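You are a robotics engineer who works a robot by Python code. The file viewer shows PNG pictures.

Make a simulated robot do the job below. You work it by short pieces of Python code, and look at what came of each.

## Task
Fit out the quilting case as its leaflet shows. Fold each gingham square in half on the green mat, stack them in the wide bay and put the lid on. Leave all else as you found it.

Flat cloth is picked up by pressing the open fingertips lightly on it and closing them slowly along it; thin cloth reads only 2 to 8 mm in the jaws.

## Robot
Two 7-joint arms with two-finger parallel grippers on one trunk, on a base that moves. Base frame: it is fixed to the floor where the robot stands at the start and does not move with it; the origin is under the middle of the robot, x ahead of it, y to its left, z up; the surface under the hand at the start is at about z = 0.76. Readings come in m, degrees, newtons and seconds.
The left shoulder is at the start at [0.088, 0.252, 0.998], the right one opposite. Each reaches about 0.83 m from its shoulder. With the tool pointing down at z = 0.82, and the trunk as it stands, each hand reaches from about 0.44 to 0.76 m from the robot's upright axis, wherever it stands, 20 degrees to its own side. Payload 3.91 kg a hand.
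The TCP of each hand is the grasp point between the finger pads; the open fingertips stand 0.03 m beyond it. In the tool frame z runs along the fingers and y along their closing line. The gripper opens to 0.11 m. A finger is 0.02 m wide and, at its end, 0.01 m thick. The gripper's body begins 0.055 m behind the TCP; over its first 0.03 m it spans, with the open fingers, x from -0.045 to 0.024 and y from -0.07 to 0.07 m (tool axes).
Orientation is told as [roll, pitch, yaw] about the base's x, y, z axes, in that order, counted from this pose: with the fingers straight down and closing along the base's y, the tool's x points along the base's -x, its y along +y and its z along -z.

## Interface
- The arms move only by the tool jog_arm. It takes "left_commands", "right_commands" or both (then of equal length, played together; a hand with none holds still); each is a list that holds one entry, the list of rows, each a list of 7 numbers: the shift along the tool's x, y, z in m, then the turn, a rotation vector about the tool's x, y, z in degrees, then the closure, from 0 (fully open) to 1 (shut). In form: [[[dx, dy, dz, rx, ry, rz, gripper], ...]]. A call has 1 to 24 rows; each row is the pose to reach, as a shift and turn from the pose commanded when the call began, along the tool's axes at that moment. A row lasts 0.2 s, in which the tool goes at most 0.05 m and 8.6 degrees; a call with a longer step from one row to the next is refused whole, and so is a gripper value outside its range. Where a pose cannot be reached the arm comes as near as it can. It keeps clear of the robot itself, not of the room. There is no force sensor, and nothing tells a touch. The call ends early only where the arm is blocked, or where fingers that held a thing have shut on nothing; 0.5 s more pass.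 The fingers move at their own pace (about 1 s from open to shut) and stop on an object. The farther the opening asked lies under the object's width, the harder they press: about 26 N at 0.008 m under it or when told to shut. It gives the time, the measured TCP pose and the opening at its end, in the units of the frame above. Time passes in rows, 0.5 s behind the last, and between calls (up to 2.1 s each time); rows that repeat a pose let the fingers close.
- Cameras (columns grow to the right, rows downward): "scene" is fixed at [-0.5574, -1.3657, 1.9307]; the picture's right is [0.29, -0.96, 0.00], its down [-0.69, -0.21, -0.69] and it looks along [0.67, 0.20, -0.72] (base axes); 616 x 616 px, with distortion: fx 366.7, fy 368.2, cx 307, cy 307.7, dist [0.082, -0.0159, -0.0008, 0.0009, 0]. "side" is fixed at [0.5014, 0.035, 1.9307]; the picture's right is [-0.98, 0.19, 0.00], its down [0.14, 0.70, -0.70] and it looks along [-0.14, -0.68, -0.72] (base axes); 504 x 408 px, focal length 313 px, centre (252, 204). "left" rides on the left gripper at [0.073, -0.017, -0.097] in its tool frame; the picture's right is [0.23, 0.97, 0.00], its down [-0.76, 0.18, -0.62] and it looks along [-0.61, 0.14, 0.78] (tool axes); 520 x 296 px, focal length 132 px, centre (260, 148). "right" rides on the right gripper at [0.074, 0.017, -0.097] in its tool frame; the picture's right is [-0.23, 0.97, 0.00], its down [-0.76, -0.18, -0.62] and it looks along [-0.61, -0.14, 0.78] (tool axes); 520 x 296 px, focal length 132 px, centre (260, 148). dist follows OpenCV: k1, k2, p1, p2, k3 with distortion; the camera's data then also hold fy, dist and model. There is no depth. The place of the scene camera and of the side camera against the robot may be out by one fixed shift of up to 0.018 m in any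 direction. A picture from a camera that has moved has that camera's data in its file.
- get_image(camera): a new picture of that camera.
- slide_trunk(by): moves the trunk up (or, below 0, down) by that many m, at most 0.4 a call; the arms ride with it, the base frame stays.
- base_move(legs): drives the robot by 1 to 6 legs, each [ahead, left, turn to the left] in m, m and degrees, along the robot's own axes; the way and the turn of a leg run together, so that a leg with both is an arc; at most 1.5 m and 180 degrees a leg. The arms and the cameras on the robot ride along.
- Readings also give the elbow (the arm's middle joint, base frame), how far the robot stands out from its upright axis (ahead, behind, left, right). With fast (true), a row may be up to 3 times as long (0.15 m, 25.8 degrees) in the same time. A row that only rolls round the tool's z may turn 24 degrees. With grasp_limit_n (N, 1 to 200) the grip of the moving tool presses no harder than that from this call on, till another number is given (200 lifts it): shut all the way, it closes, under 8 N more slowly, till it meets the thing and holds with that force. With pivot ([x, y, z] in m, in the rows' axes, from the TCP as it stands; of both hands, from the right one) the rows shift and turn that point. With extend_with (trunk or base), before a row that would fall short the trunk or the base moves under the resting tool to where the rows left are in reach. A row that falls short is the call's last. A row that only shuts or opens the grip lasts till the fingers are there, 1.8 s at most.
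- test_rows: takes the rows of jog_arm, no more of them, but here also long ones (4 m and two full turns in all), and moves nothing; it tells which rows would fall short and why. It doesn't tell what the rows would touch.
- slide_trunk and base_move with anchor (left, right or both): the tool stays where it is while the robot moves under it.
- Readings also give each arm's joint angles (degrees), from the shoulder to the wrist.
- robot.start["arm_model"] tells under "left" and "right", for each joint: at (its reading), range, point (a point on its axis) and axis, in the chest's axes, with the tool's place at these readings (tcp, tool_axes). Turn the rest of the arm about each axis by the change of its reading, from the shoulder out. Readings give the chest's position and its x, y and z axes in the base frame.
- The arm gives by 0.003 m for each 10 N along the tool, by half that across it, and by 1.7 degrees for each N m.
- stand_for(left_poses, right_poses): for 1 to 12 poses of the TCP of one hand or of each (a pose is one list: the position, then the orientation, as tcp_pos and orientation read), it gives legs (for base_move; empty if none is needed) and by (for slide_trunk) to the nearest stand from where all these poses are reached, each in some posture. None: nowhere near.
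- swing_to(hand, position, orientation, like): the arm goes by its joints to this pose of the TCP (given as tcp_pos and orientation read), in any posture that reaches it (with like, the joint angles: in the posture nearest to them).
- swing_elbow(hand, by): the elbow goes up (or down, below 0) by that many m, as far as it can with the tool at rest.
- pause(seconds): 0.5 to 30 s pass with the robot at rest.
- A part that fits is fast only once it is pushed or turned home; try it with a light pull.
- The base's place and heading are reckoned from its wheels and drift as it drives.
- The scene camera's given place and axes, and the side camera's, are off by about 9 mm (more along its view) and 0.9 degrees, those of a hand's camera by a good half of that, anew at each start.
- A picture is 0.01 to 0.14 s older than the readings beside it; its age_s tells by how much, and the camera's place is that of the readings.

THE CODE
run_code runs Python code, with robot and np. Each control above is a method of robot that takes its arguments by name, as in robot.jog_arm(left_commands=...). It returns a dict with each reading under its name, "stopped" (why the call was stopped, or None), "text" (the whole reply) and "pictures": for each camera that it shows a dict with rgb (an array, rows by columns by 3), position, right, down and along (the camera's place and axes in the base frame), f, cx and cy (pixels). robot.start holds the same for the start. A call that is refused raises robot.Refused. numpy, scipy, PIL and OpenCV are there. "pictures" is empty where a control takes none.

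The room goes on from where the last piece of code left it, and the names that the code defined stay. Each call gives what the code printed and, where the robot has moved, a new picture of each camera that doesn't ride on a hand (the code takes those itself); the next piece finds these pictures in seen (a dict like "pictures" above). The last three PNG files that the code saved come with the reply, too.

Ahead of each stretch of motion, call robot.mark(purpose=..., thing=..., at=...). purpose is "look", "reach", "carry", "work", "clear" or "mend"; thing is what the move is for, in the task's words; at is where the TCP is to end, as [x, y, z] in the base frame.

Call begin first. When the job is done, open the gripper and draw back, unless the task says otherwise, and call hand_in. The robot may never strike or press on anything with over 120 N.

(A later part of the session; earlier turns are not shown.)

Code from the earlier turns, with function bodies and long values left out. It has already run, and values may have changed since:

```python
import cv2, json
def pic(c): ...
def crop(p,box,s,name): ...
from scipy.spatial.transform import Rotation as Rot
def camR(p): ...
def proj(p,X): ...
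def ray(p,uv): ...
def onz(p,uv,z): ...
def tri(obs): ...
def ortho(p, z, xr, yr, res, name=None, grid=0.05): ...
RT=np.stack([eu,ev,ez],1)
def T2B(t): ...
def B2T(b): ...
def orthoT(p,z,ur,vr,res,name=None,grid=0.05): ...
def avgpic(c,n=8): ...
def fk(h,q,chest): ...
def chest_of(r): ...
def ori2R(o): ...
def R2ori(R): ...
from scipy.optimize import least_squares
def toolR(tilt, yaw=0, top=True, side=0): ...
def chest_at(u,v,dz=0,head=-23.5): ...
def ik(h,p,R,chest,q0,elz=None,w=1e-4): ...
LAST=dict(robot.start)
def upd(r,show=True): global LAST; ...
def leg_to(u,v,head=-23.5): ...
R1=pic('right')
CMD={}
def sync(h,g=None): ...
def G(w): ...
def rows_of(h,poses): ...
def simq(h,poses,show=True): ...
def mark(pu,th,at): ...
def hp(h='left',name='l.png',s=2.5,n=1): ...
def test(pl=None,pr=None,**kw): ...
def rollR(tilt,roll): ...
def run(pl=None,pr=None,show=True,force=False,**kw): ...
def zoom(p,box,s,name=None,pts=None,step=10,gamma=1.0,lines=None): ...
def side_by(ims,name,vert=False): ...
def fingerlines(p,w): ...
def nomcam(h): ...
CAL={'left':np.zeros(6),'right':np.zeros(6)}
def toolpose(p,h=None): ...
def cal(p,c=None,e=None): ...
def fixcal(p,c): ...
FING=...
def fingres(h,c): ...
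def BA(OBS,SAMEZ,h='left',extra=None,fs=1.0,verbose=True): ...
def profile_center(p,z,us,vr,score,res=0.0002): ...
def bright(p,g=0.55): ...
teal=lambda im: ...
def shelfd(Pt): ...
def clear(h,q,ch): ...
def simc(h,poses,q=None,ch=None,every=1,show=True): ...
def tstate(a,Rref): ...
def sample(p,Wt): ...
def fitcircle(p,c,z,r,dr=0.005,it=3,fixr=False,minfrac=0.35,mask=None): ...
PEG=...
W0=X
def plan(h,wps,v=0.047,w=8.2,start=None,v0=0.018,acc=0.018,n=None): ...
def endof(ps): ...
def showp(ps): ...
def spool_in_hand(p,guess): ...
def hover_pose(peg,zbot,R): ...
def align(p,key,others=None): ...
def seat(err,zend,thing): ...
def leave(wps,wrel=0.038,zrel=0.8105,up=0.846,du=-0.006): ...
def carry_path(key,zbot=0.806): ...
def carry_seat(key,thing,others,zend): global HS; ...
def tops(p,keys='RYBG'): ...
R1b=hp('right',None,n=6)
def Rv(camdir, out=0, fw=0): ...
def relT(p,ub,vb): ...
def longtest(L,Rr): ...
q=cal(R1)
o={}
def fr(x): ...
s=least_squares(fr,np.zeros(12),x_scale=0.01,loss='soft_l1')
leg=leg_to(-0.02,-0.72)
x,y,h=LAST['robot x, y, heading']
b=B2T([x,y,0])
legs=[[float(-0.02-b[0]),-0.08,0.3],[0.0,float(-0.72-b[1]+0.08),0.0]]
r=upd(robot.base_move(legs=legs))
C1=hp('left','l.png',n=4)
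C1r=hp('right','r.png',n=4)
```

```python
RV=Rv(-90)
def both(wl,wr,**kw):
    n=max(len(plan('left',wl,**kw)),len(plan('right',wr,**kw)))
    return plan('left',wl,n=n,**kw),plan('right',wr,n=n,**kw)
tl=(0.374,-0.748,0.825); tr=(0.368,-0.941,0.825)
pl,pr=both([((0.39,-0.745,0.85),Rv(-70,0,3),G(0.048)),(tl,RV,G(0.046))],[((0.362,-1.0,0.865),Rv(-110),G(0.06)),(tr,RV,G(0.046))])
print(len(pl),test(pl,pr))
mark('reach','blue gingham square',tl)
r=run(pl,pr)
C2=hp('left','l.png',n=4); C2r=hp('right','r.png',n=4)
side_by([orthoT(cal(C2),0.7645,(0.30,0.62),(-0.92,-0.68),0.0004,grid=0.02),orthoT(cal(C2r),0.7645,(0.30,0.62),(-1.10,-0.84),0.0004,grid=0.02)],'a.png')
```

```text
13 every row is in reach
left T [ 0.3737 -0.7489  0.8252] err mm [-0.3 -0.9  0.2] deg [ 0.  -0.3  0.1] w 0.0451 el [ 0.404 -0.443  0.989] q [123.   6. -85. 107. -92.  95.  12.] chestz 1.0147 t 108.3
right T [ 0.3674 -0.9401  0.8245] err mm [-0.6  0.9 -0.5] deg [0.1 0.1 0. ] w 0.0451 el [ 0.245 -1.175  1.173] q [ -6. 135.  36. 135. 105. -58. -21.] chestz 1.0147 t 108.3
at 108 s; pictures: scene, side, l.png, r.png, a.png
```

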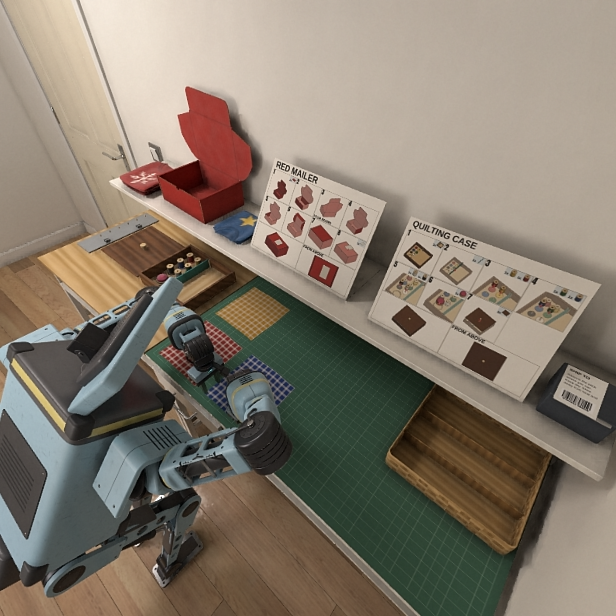

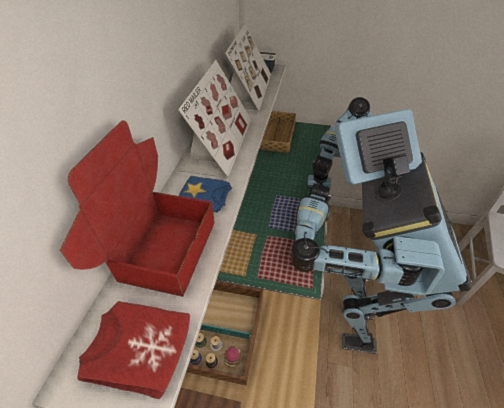

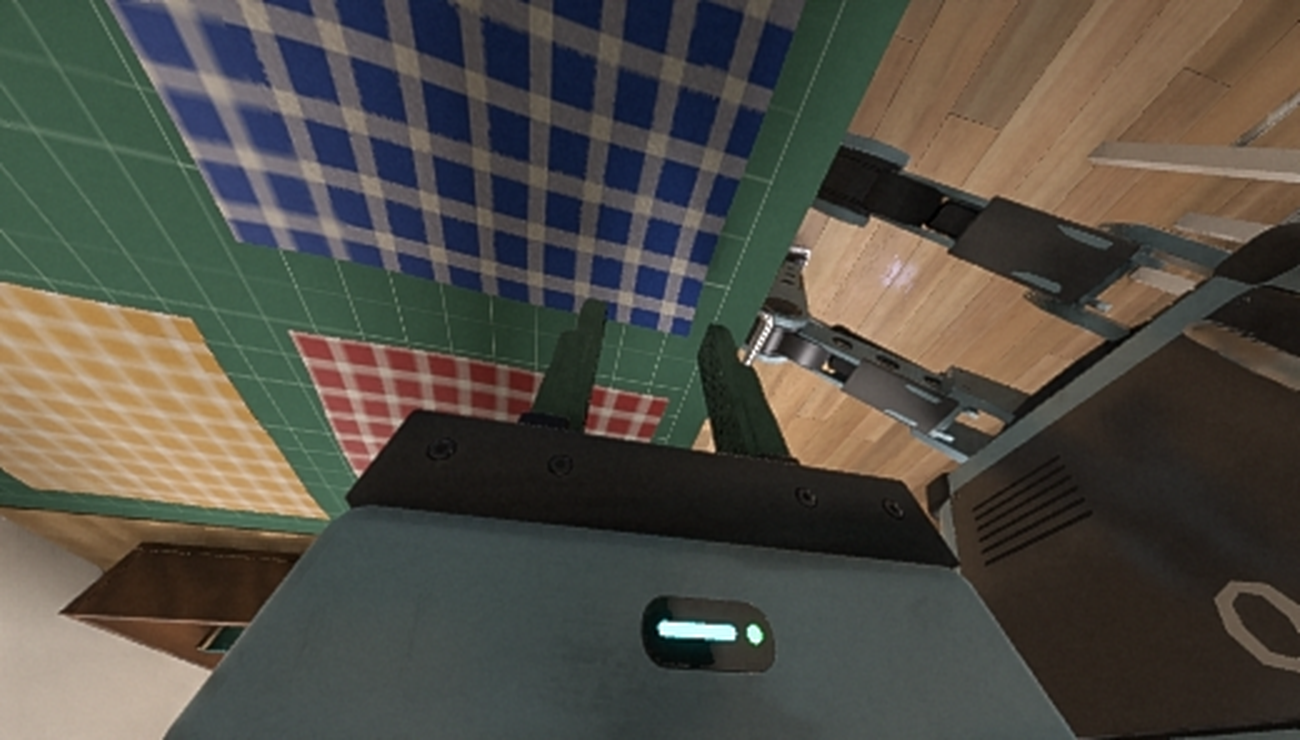

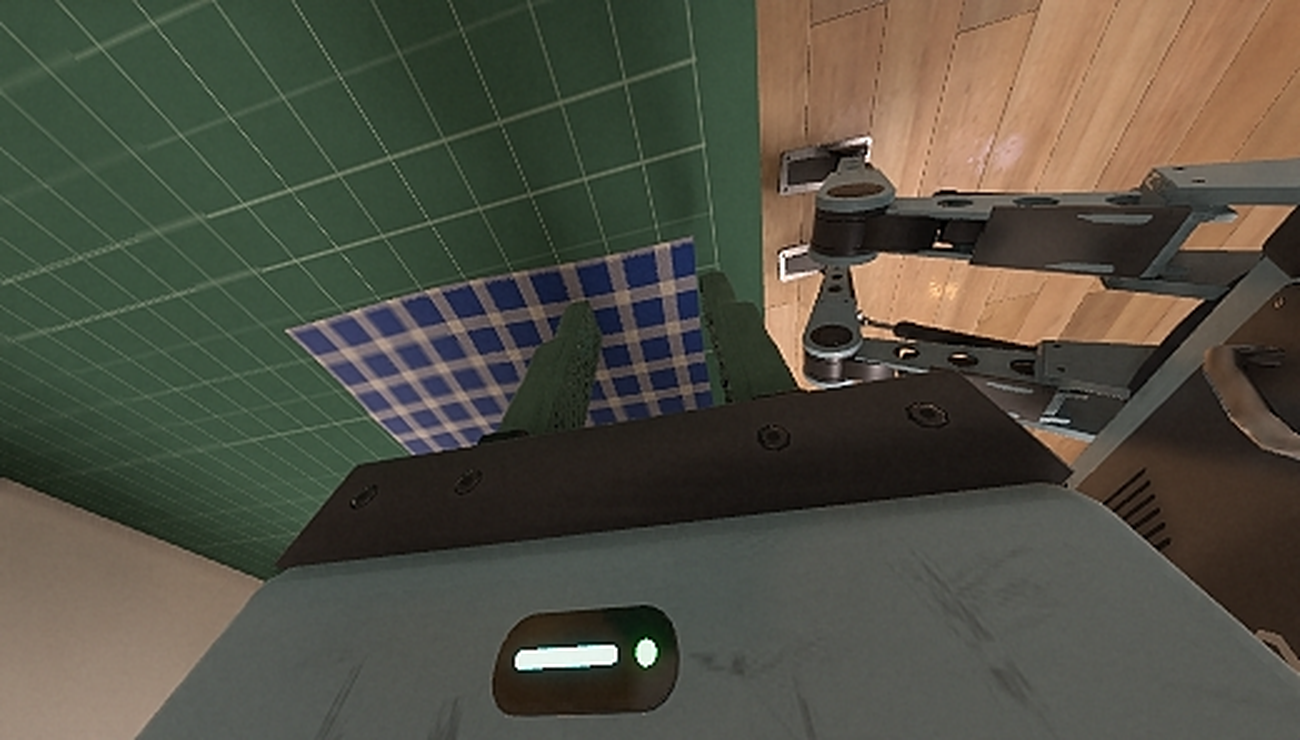

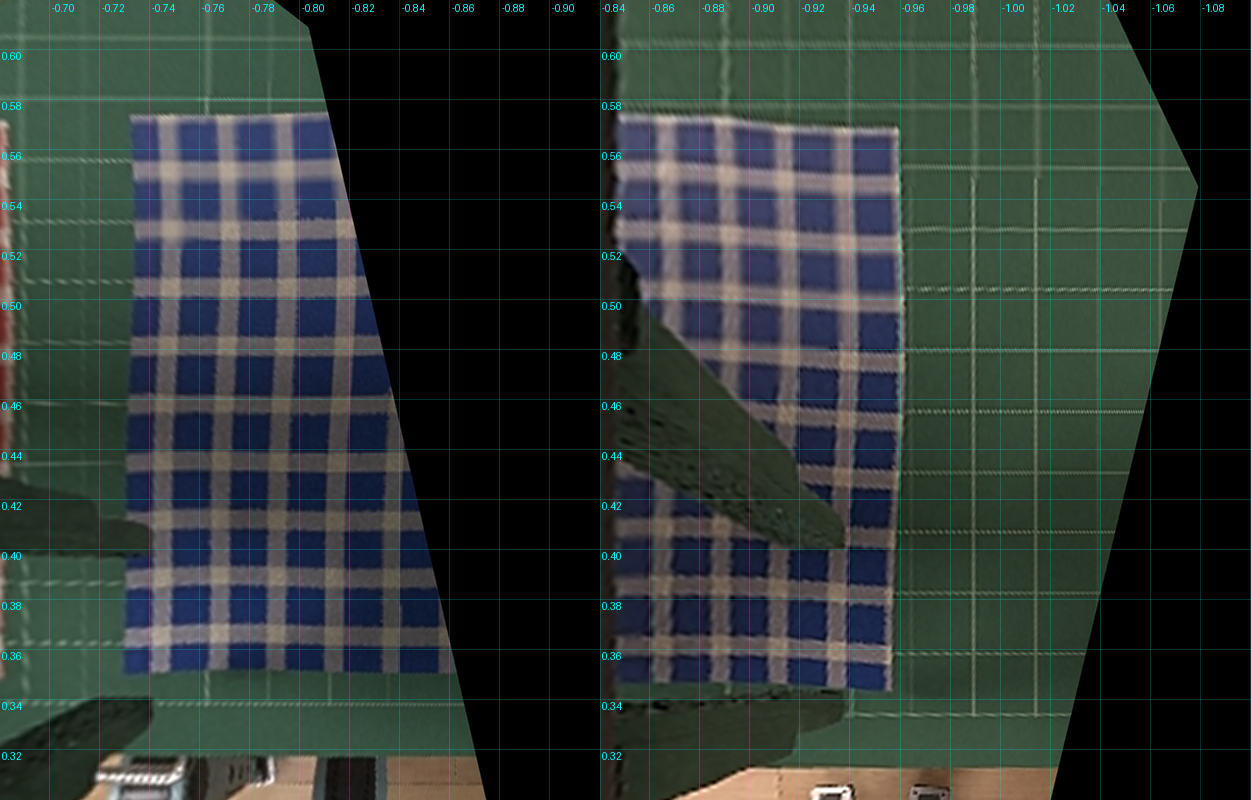

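```python
tl=(0.3755,-0.7475,0.7935); tr=(0.3697,-0.9395,0.7935)
pl,pr=both([(tl,RV,None,0.003)],[(tr,RV,None,0.003)],v=0.014,v0=0.008,acc=0.006); showp(pl)
mark('reach','blue gingham square',tl)
r=run(pl,pr)
C3=hp('left',None,n=4); C3r=hp('right',None,n=4)
print(B2T(cal(C3)['tp']),B2T(cal(C3r)['tp']))
def two(a,b,name='a.png',box=(140,40,380,190),s=3.3,g=0.75): side_by([zoom(a,box,s,step=0,gamma=g),zoom(b,box,s,step=0,gamma=g)],name)
two(C3,C3r)
```

```text
4 [ 0.374 -0.748  0.817] [ 0.375 -0.748  0.806] [ 0.375 -0.748  0.798] [ 0.375 -0.747  0.794]
left T [ 0.3753 -0.7479  0.7935] err mm [-0.2 -0.4  0. ] deg [ 0.  -0.3  0.1] w 0.0451 el [ 0.403 -0.441  0.971] q [120.   7. -88. 107. -95.  93.  11.] chestz 1.0141 t 109.5
right T [ 0.3695 -0.9391  0.7936] err mm [-0.2  0.4  0.1] deg [ 0.1  0.1 -0.1] w 0.0451 el [ 0.262 -1.177  1.149] q [-13. 135.  37. 134.  98. -57. -18.] chestz 1.0141 t 109.5
[ 0.3755 -0.7467  0.7936] [ 0.3697 -0.9399  0.7934]
at 110 s; pictures: scene, side, a.png
```

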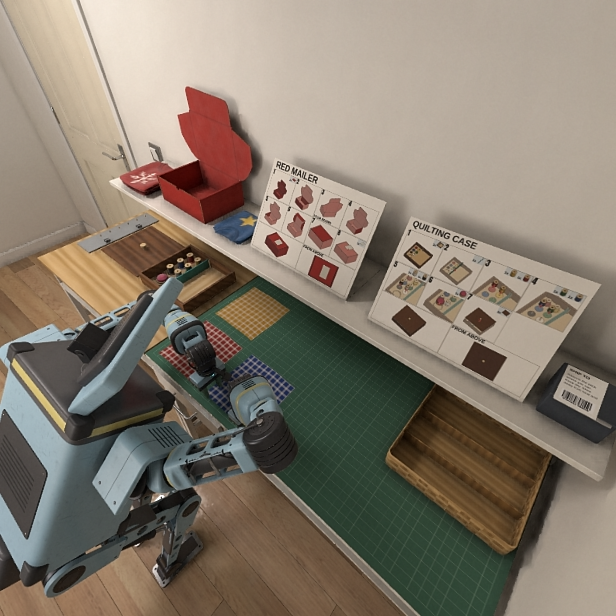

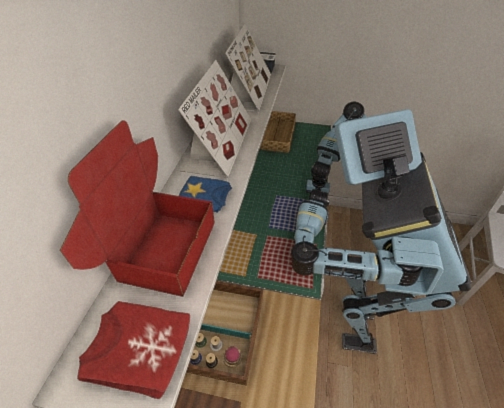

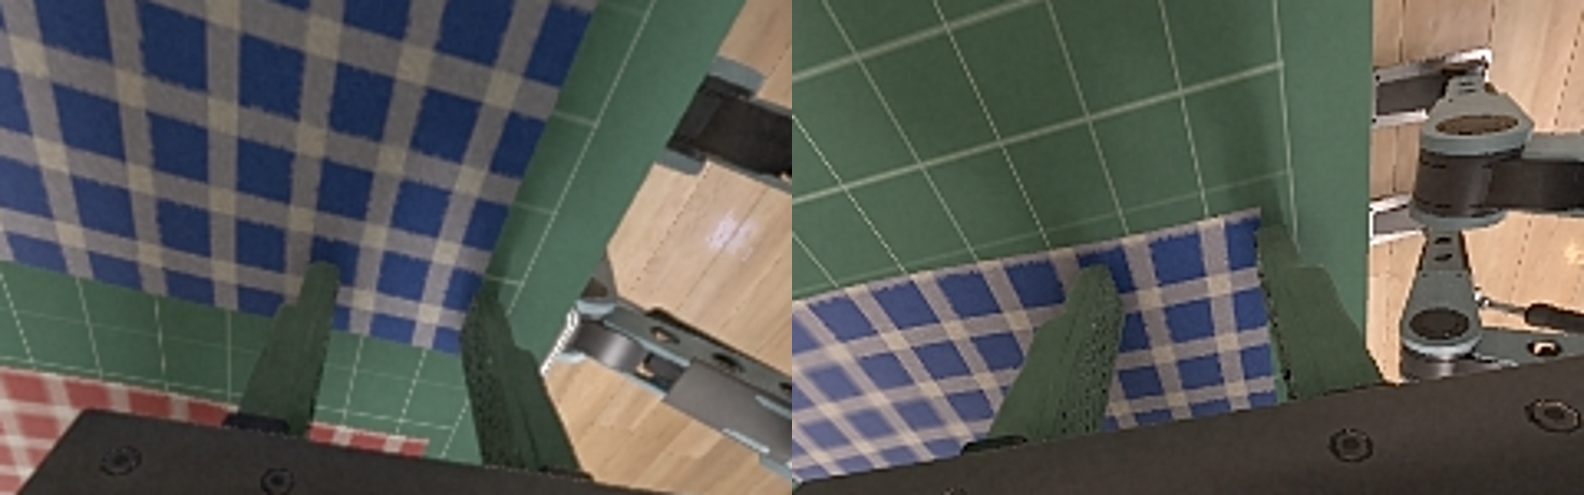

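```python
def planez(p1,p2,ur,vr,zs=np.arange(0.750,0.775,0.0005)):
    a,b=cal(p1),cal(p2); sc=[]
    U,V=np.meshgrid(np.arange(*ur,0.0007),np.arange(*vr,0.0007))
    for z in zs:
        Wt=np.stack([U,V,np.full_like(U,z)],-1); (i1,o1),(i2,o2)=sample(a,Wt),sample(b,Wt)
        f=lambda i:(lambda g:cv2.GaussianBlur(g,(0,0),1)-cv2.GaussianBlur(g,(0,0),8))(i.mean(2))
        i1,i2=f(i1),f(i2)
        m=cv2.matchTemplate(i1,i2[4:-4,4:-4],cv2.TM_CCOEFF_NORMED); sc.append((m[4,4],m.max()))
    sc=np.array(sc); return zs[sc[:,0].argmax()],sc[:,0].max(),zs[sc[:,1].argmax()],sc[:,1].max()
print(planez(C2,C3,(0.36,0.53),(-0.80,-0.765)),planez(C2,C3,(0.42,0.53),(-0.80,-0.735)))
print(planez(C2r,C3r,(0.33,0.53),(-1.04,-0.965)),planez(C2r,C3r,(0.42,0.56),(-0.957,-0.935)))
```

```text
(np.float64(0.758999999999999), np.float32(0.9908674), np.float64(0.758999999999999), np.float32(0.9908674)) (np.float64(0.758999999999999), np.float32(0.9961025), np.float64(0.758999999999999), np.float32(0.9961025))
(np.float64(0.7624999999999986), np.float32(0.75310856), np.float64(0.7584999999999991), np.float32(0.75766385)) (np.float64(0.7639999999999985), np.float32(0.99252427), np.float64(0.7639999999999985), np.float32(0.99252427))
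at 110 s; pictures: none, as the robot has not moved
```

```python
tl=(0.3755,-0.7475,0.7885); tr=(0.3697,-0.9395,0.7895)
pl,pr=both([(tl,RV,None,0.002)],[(tr,RV,None,0.002)],v=0.003,v0=0.003)
mark('reach','blue gingham square',tl)
r=run(pl,pr)
C4=hp('left',None,n=2); C4r=hp('right',None,n=2); print(B2T(cal(C4)['tp']),B2T(cal(C4r)['tp']))
```

```text
left T [ 0.3749 -0.7477  0.7919] err mm [-0.6 -0.2  3.4] deg [ 0.  -0.5  0.1] w 0.0451 el [ 0.403 -0.441  0.97 ] q [120.   7. -88. 107. -96.  93.  11.] chestz 1.0144 t 110.3
right T [ 0.3694 -0.9389  0.7932] err mm [-0.3  0.6  3.7] deg [-0.  -0.1 -0.1] w 0.0451 el [ 0.263 -1.177  1.149] q [-13. 135.  37. 134.  98. -56. -18.] chestz 1.0144 t 110.3
[ 0.3751 -0.7467  0.7921] [ 0.3697 -0.9398  0.793 ]
at 110 s; pictures: scene, side
```

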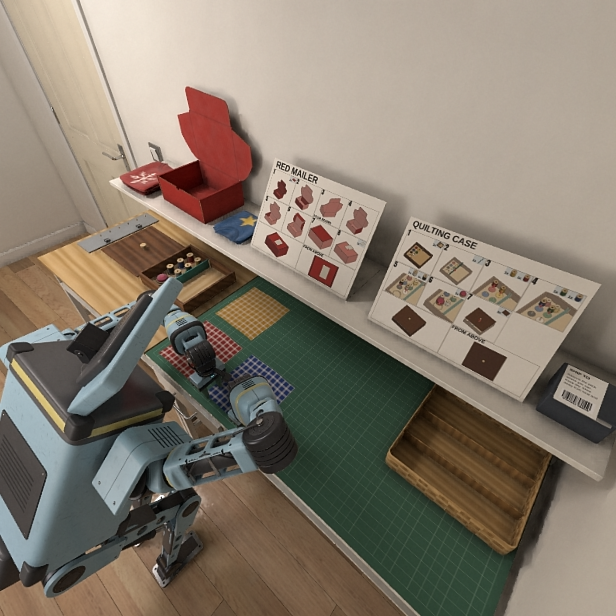

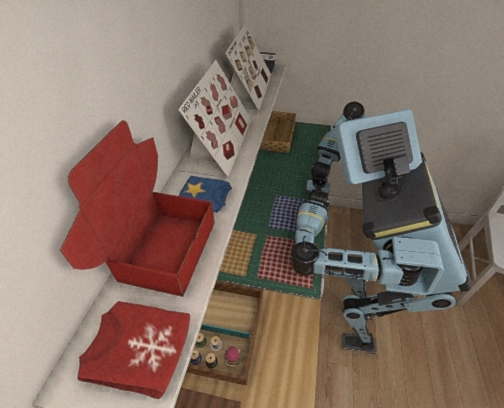

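```python
def pinch(h,z,w0=0.046,steps=(0.040,0.034,0.028,0.022,0.016)):
    c=B2T(CMD[h]['p']); p=T2B((c[0],c[1],z)); R=CMD[h]['R']
    return [(p,R,G(w)) for w in steps]+[(p,R,1.0)]
mark('work','blue gingham square',(0.3755,-0.7475,0.7904))
r=run(pinch('left',0.7904),pinch('right',0.7917))
C5=hp('left',None,n=4); C5r=hp('right',None,n=4); two(C5,C5r,box=(100,20,380,190),s=2.9)
```

```text
left T [ 0.3755 -0.7476  0.792 ] err mm [ 0.  -0.1  1.6] deg [ 0.  -0.3  0.1] w 0.0018 el [ 0.403 -0.441  0.97 ] q [120.   7. -88. 107. -95.  93.  11.] chestz 1.0142 t 112.7
right T [ 0.3698 -0.9384  0.7933] err mm [0.1 1.1 1.6] deg [ 0.  -0.3  0.2] w 0.0018 el [ 0.263 -1.177  1.149] q [-13. 135.  37. 134.  98. -56. -18.] chestz 1.0142 t 112.7
at 113 s; pictures: scene, side, a.png
```

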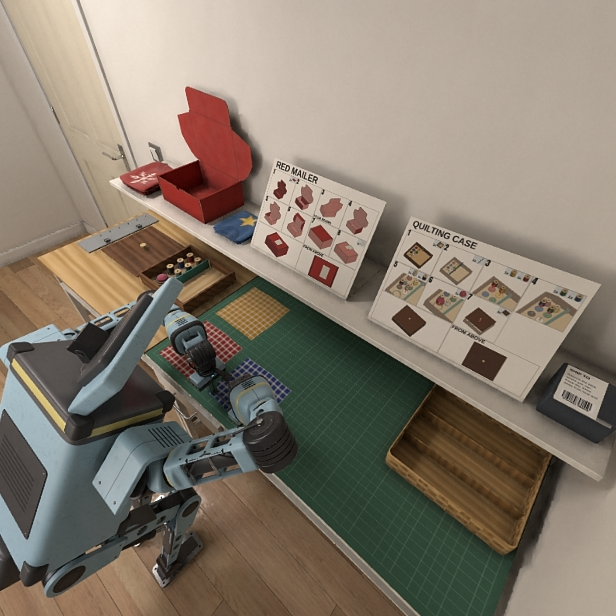

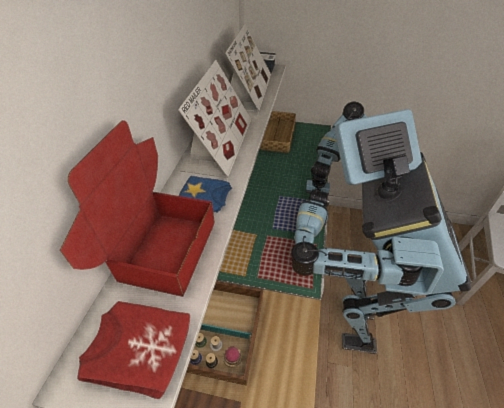

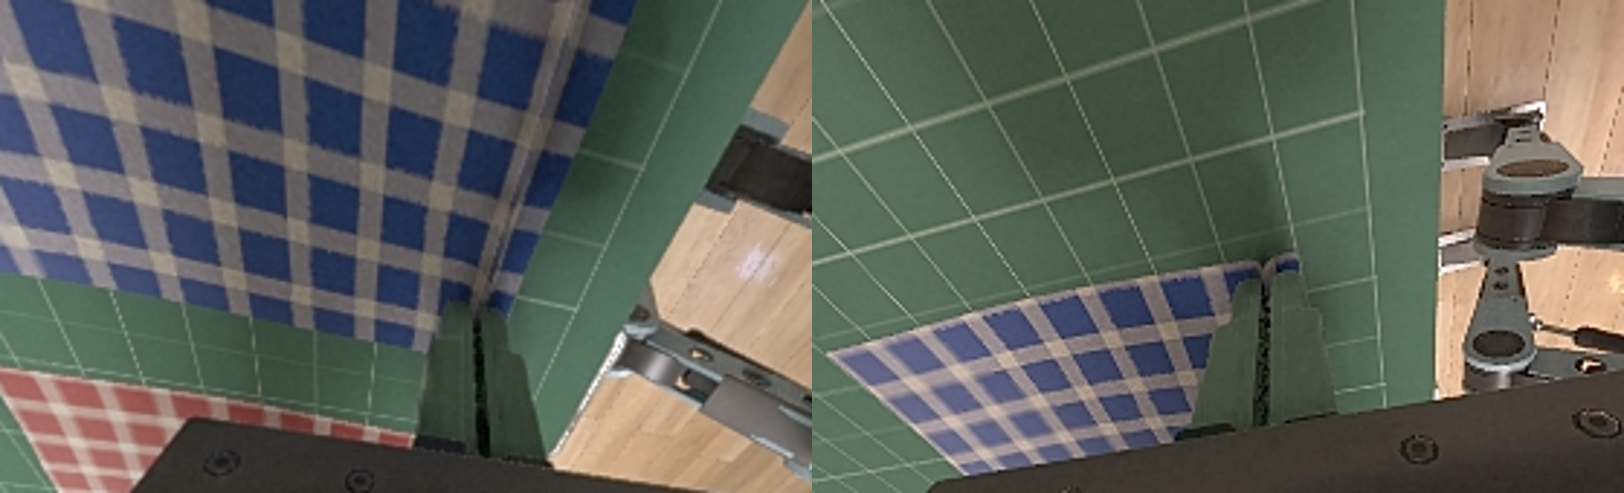

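```python
side_by([orthoT(bright(cal(C5),0.7),0.762,(0.32,0.60),(-0.88,-0.70),0.0003,grid=0.02),orthoT(bright(cal(C5r),0.7),0.763,(0.32,0.60),(-1.02,-0.84),0.0003,grid=0.02)],'a.png')
side_by([zoom(C5,(235,60,325,150),9,step=0,gamma=0.6),zoom(C5r,(215,80,305,170),9,step=0,gamma=0.6)],'b.png')
```

```text
at 113 s; pictures: a.png, b.png
```

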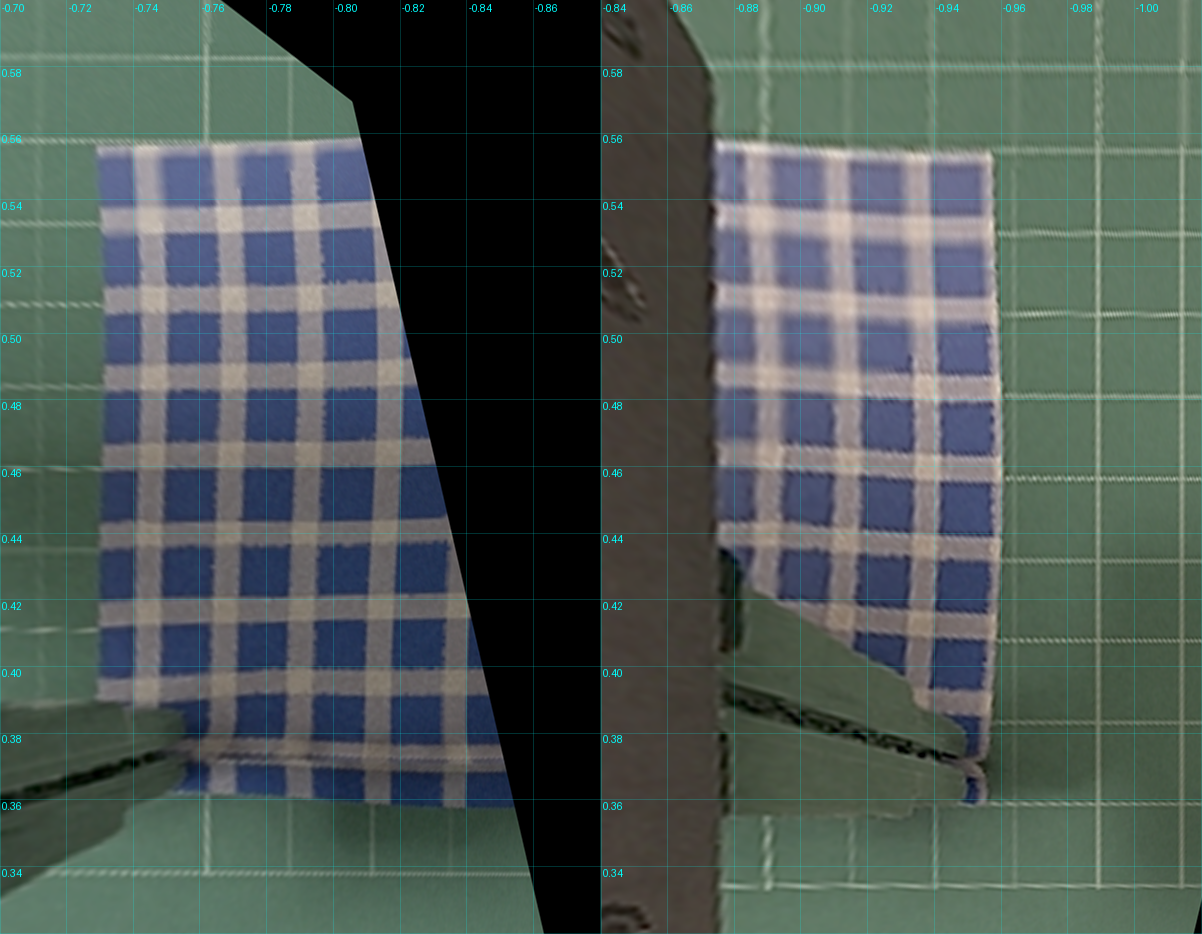

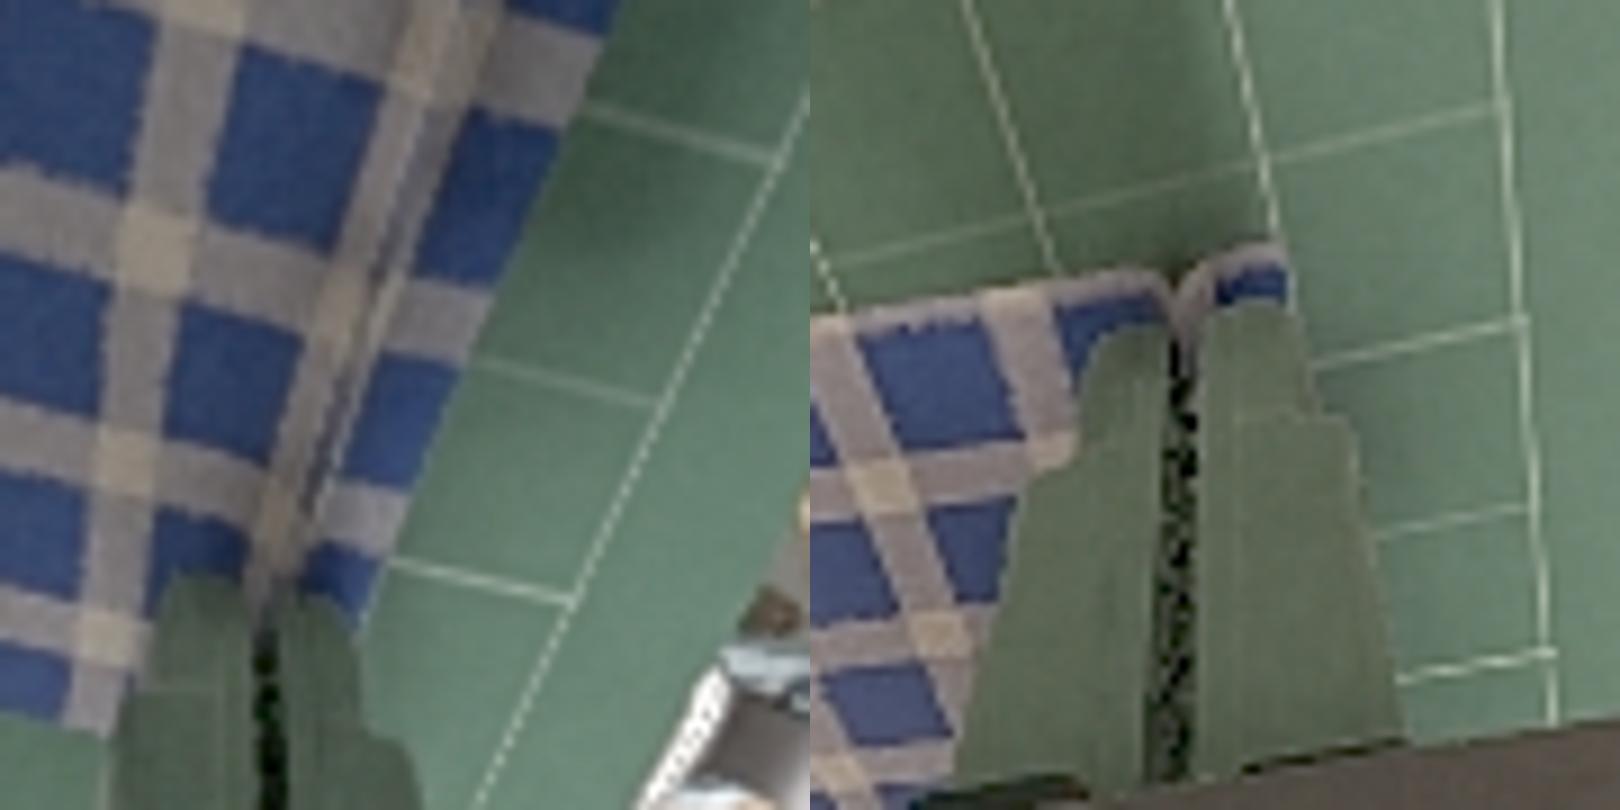

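```python
ZL,ZR=0.792,0.7932
def arc(h,z0,uf,dv=0.0,sg=1,zend=0.008):
    c=B2T(CMD[h]['p']); r=abs(uf-c[0]); w=[]
    for ang,k in [(25,0.97),(55,0.92),(90,0.86),(125,0.9),(155,0.96)]:
        a=np.radians(ang); w.append(((uf-sg*r*k*np.cos(a),c[1]+dv*ang/180,z0+r*k*np.sin(a)),None,None))
    w.append(((uf+sg*(r-0.002),c[1]+dv,z0+zend),None,None)); return w
pl,pr=both(arc('left',ZL,0.4445,-0.002),arc('right',ZR,0.442,-0.002),v=0.018,v0=0.006,acc=0.006); showp(pl)
mark('work','blue gingham square',B2T(pl[-1][0]))
r=run(pl,pr)
C6=hp('left',None,n=4); C6r=hp('right',None,n=4); two(C6,C6r,'b.png',box=(160,20,440,190),s=2.9)
side_by([orthoT(bright(cal(C6),0.7),0.763,(0.40,0.60),(-0.88,-0.70),0.0003,grid=0.02),orthoT(bright(cal(C6r),0.7),0.764,(0.40,0.60),(-1.02,-0.84),0.0003,grid=0.02)],'a.png')
```

```text
13 [ 0.376 -0.748  0.798] [ 0.38  -0.748  0.811] [ 0.387 -0.748  0.826] [ 0.398 -0.748  0.838] [ 0.413 -0.748  0.846] [ 0.429 -0.748  0.85 ] [ 0.445 -0.749  0.851] [ 0.462 -0.749  0.849] [ 0.478 -0.749  0.844] [ 0.492 -0.749  0.835] [ 0.503 -0.749  0.823] [ 0.509 -0.749  0.81 ] [ 0.512 -0.749  0.8  ]
left T [ 0.512  -0.7504  0.8034] err mm [ 0.5 -0.9  3.4] deg [-0.2 -0.4  0. ] w 0.0018 el [ 0.404 -0.46   0.981] q [122.   3. -86.  78. -95.  92. -15.] chestz 1.0137 t 115.7
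right T [ 0.5113 -0.9413  0.8012] err mm [-1.   0.2  0. ] deg [0.2 0.  0.1] w 0.0018 el [ 0.313 -1.152  1.1  ] q [-29. 139.  53. 103. 106. -68. -38.] chestz 1.0137 t 115.7
at 116 s; pictures: scene, side, b.png, a.png
```

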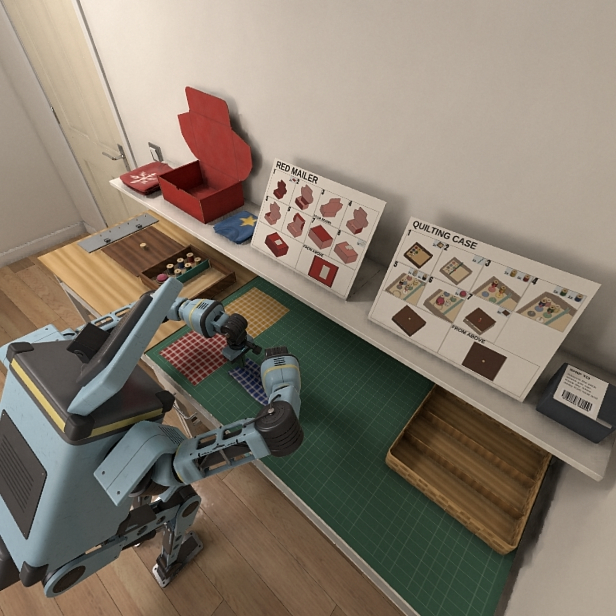

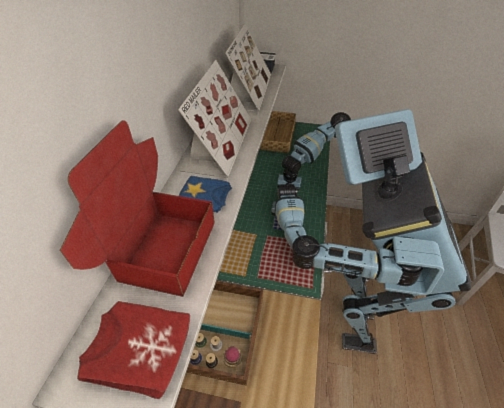

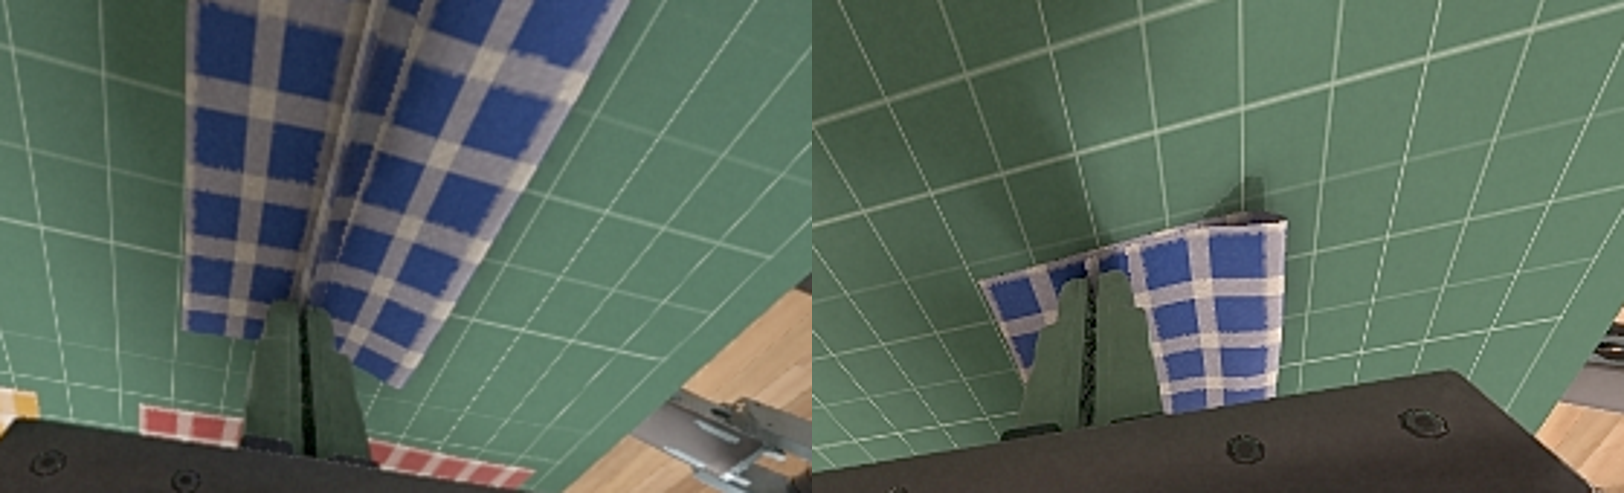

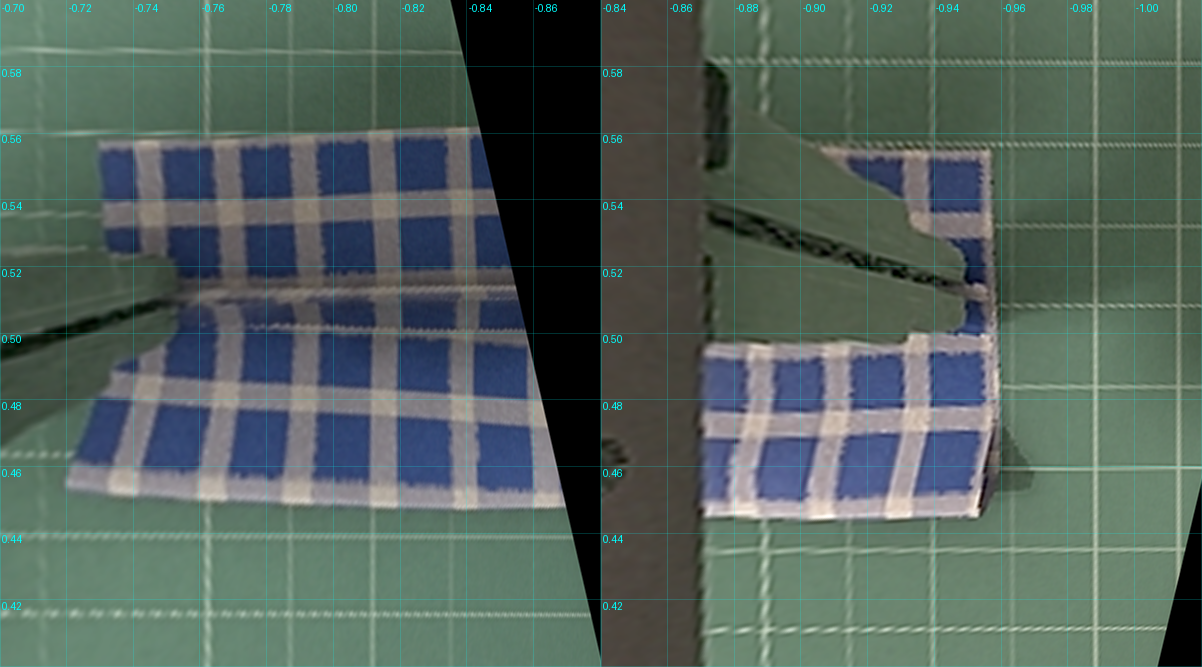

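```python
def release(h,sg=1):
    c=B2T(CMD[h]['p']); R=CMD[h]['R']; z=max(c[2],B2T(LAST[h+'_tcp_pos'])[2])
    return [(T2B((c[0]+sg*du,c[1],z+dz)),R,G(w)) for du,dz,w in [(0.002,0.002,0.014),(0.006,0.004,0.024),(0.013,0.007,0.032),(0.024,0.011,0.036),(0.038,0.017,0.036),(0.050,0.028,0.036),(0.056,0.042,0.036)]]
pl,pr=release('left'),release('right')
mark('clear','blue gingham square',B2T(pl[-1][0]))
r=run(pl,pr)
C7=hp('left',None,n=4); C7r=hp('right',None,n=4); two(C7,C7r,'b.png',box=(200,20,480,190),s=2.9)
side_by([orthoT(bright(cal(C7),0.7),0.766,(0.40,0.60),(-0.92,-0.70),0.0003,grid=0.02),orthoT(bright(cal(C7r),0.7),0.767,(0.40,0.60),(-1.02,-0.82),0.0003,grid=0.02)],'a.png')
```

```text
left T [ 0.5677 -0.7502  0.8457] err mm [ 0.2 -0.7  0.3] deg [ 0.1 -0.1  0.1] w 0.0363 el [ 0.401 -0.492  1.009] q [126.  -2. -84.  60. -92.  95. -27.] chestz 1.0142 t 117.6
right T [ 0.5678 -0.9409  0.8442] err mm [-0.5  0.6  1. ] deg [ 0.1 -0.1  0.2] w 0.0363 el [ 0.33  -1.129  1.098] q [-32. 144.  61.  88. 109. -76. -46.] chestz 1.0142 t 117.6
at 118 s; pictures: scene, side, b.png, a.png
```

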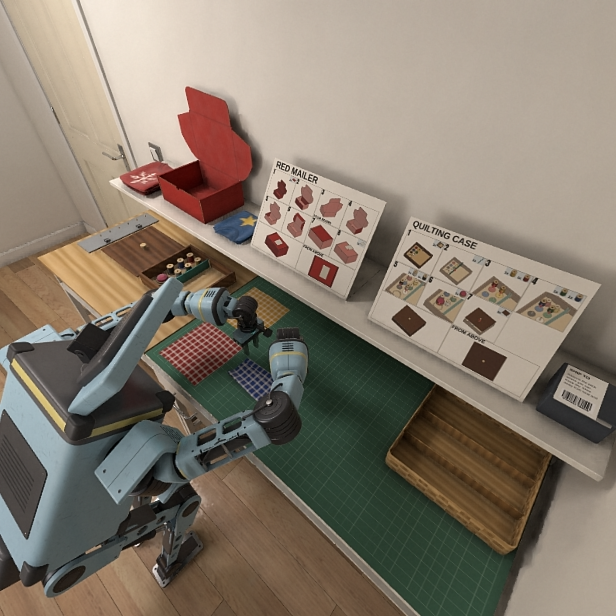

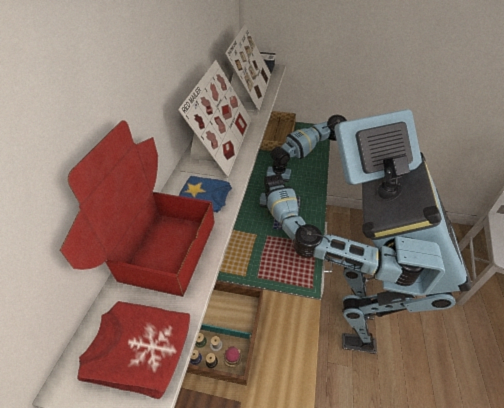

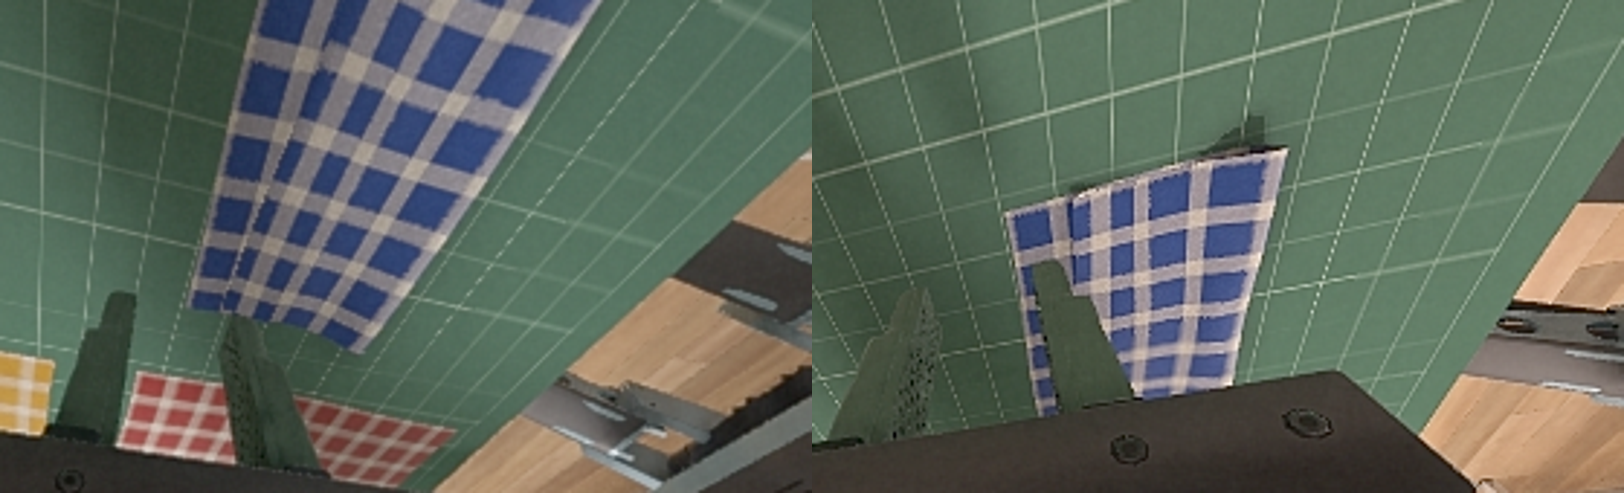

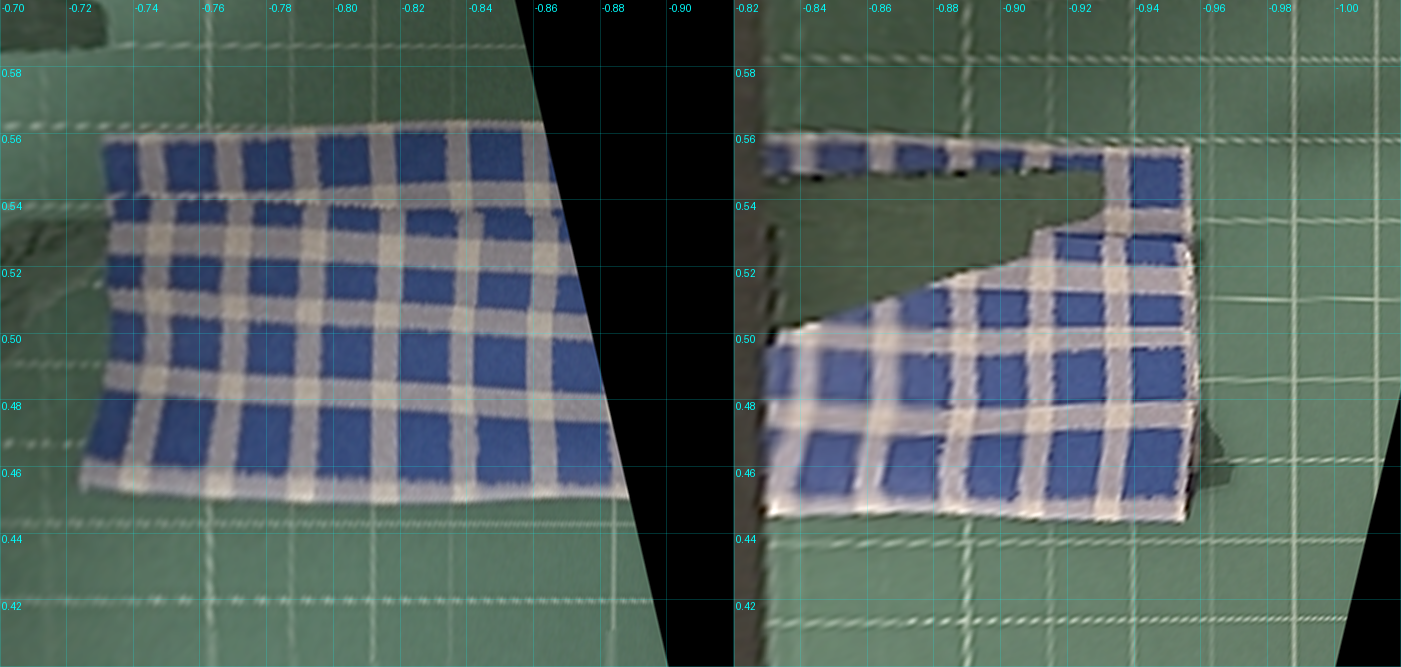

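```python
print(B2T(cal(C6)['tp']),B2T(cal(C6r)['tp']))
C7=hp('left',None,n=10); C7r=hp('right',None,n=10)
side_by([zoom(C7r,(255,50,375,120),13,step=0,gamma=0.6),zoom(C7,(255,100,345,150),13,step=0,gamma=0.6)],'a.png',True)
for ur in [(0.455,0.475),(0.48,0.505),(0.512,0.535),(0.54,0.56)]:
    print(ur,planez(C7,C7r,ur,(-0.875,-0.84),zs=np.arange(0.755,0.785,0.001)))
print(planez(C7,C7r,(0.38,0.44),(-0.89,-0.84),zs=np.arange(0.755,0.785,0.001)))
```

```text
[ 0.512  -0.7492  0.8036] [ 0.5119 -0.9422  0.8009]
(0.455, 0.475) (np.float64(0.769), np.float32(0.74327046), np.float64(0.765), np.float32(0.7727734))
(0.48, 0.505) (np.float64(0.763), np.float32(0.58094746), np.float64(0.761), np.float32(0.8995701))
(0.512, 0.535) (np.float64(0.774), np.float32(0.1700976), np.float64(0.774), np.float32(0.28403038))
(0.54, 0.56) (np.float64(0.764), np.float32(0.60645187), np.float64(0.764), np.float32(0.6480369))
(np.float64(0.761), np.float32(0.3334716), np.float64(0.758), np.float32(0.41687196))
at 118 s; pictures: a.png
```

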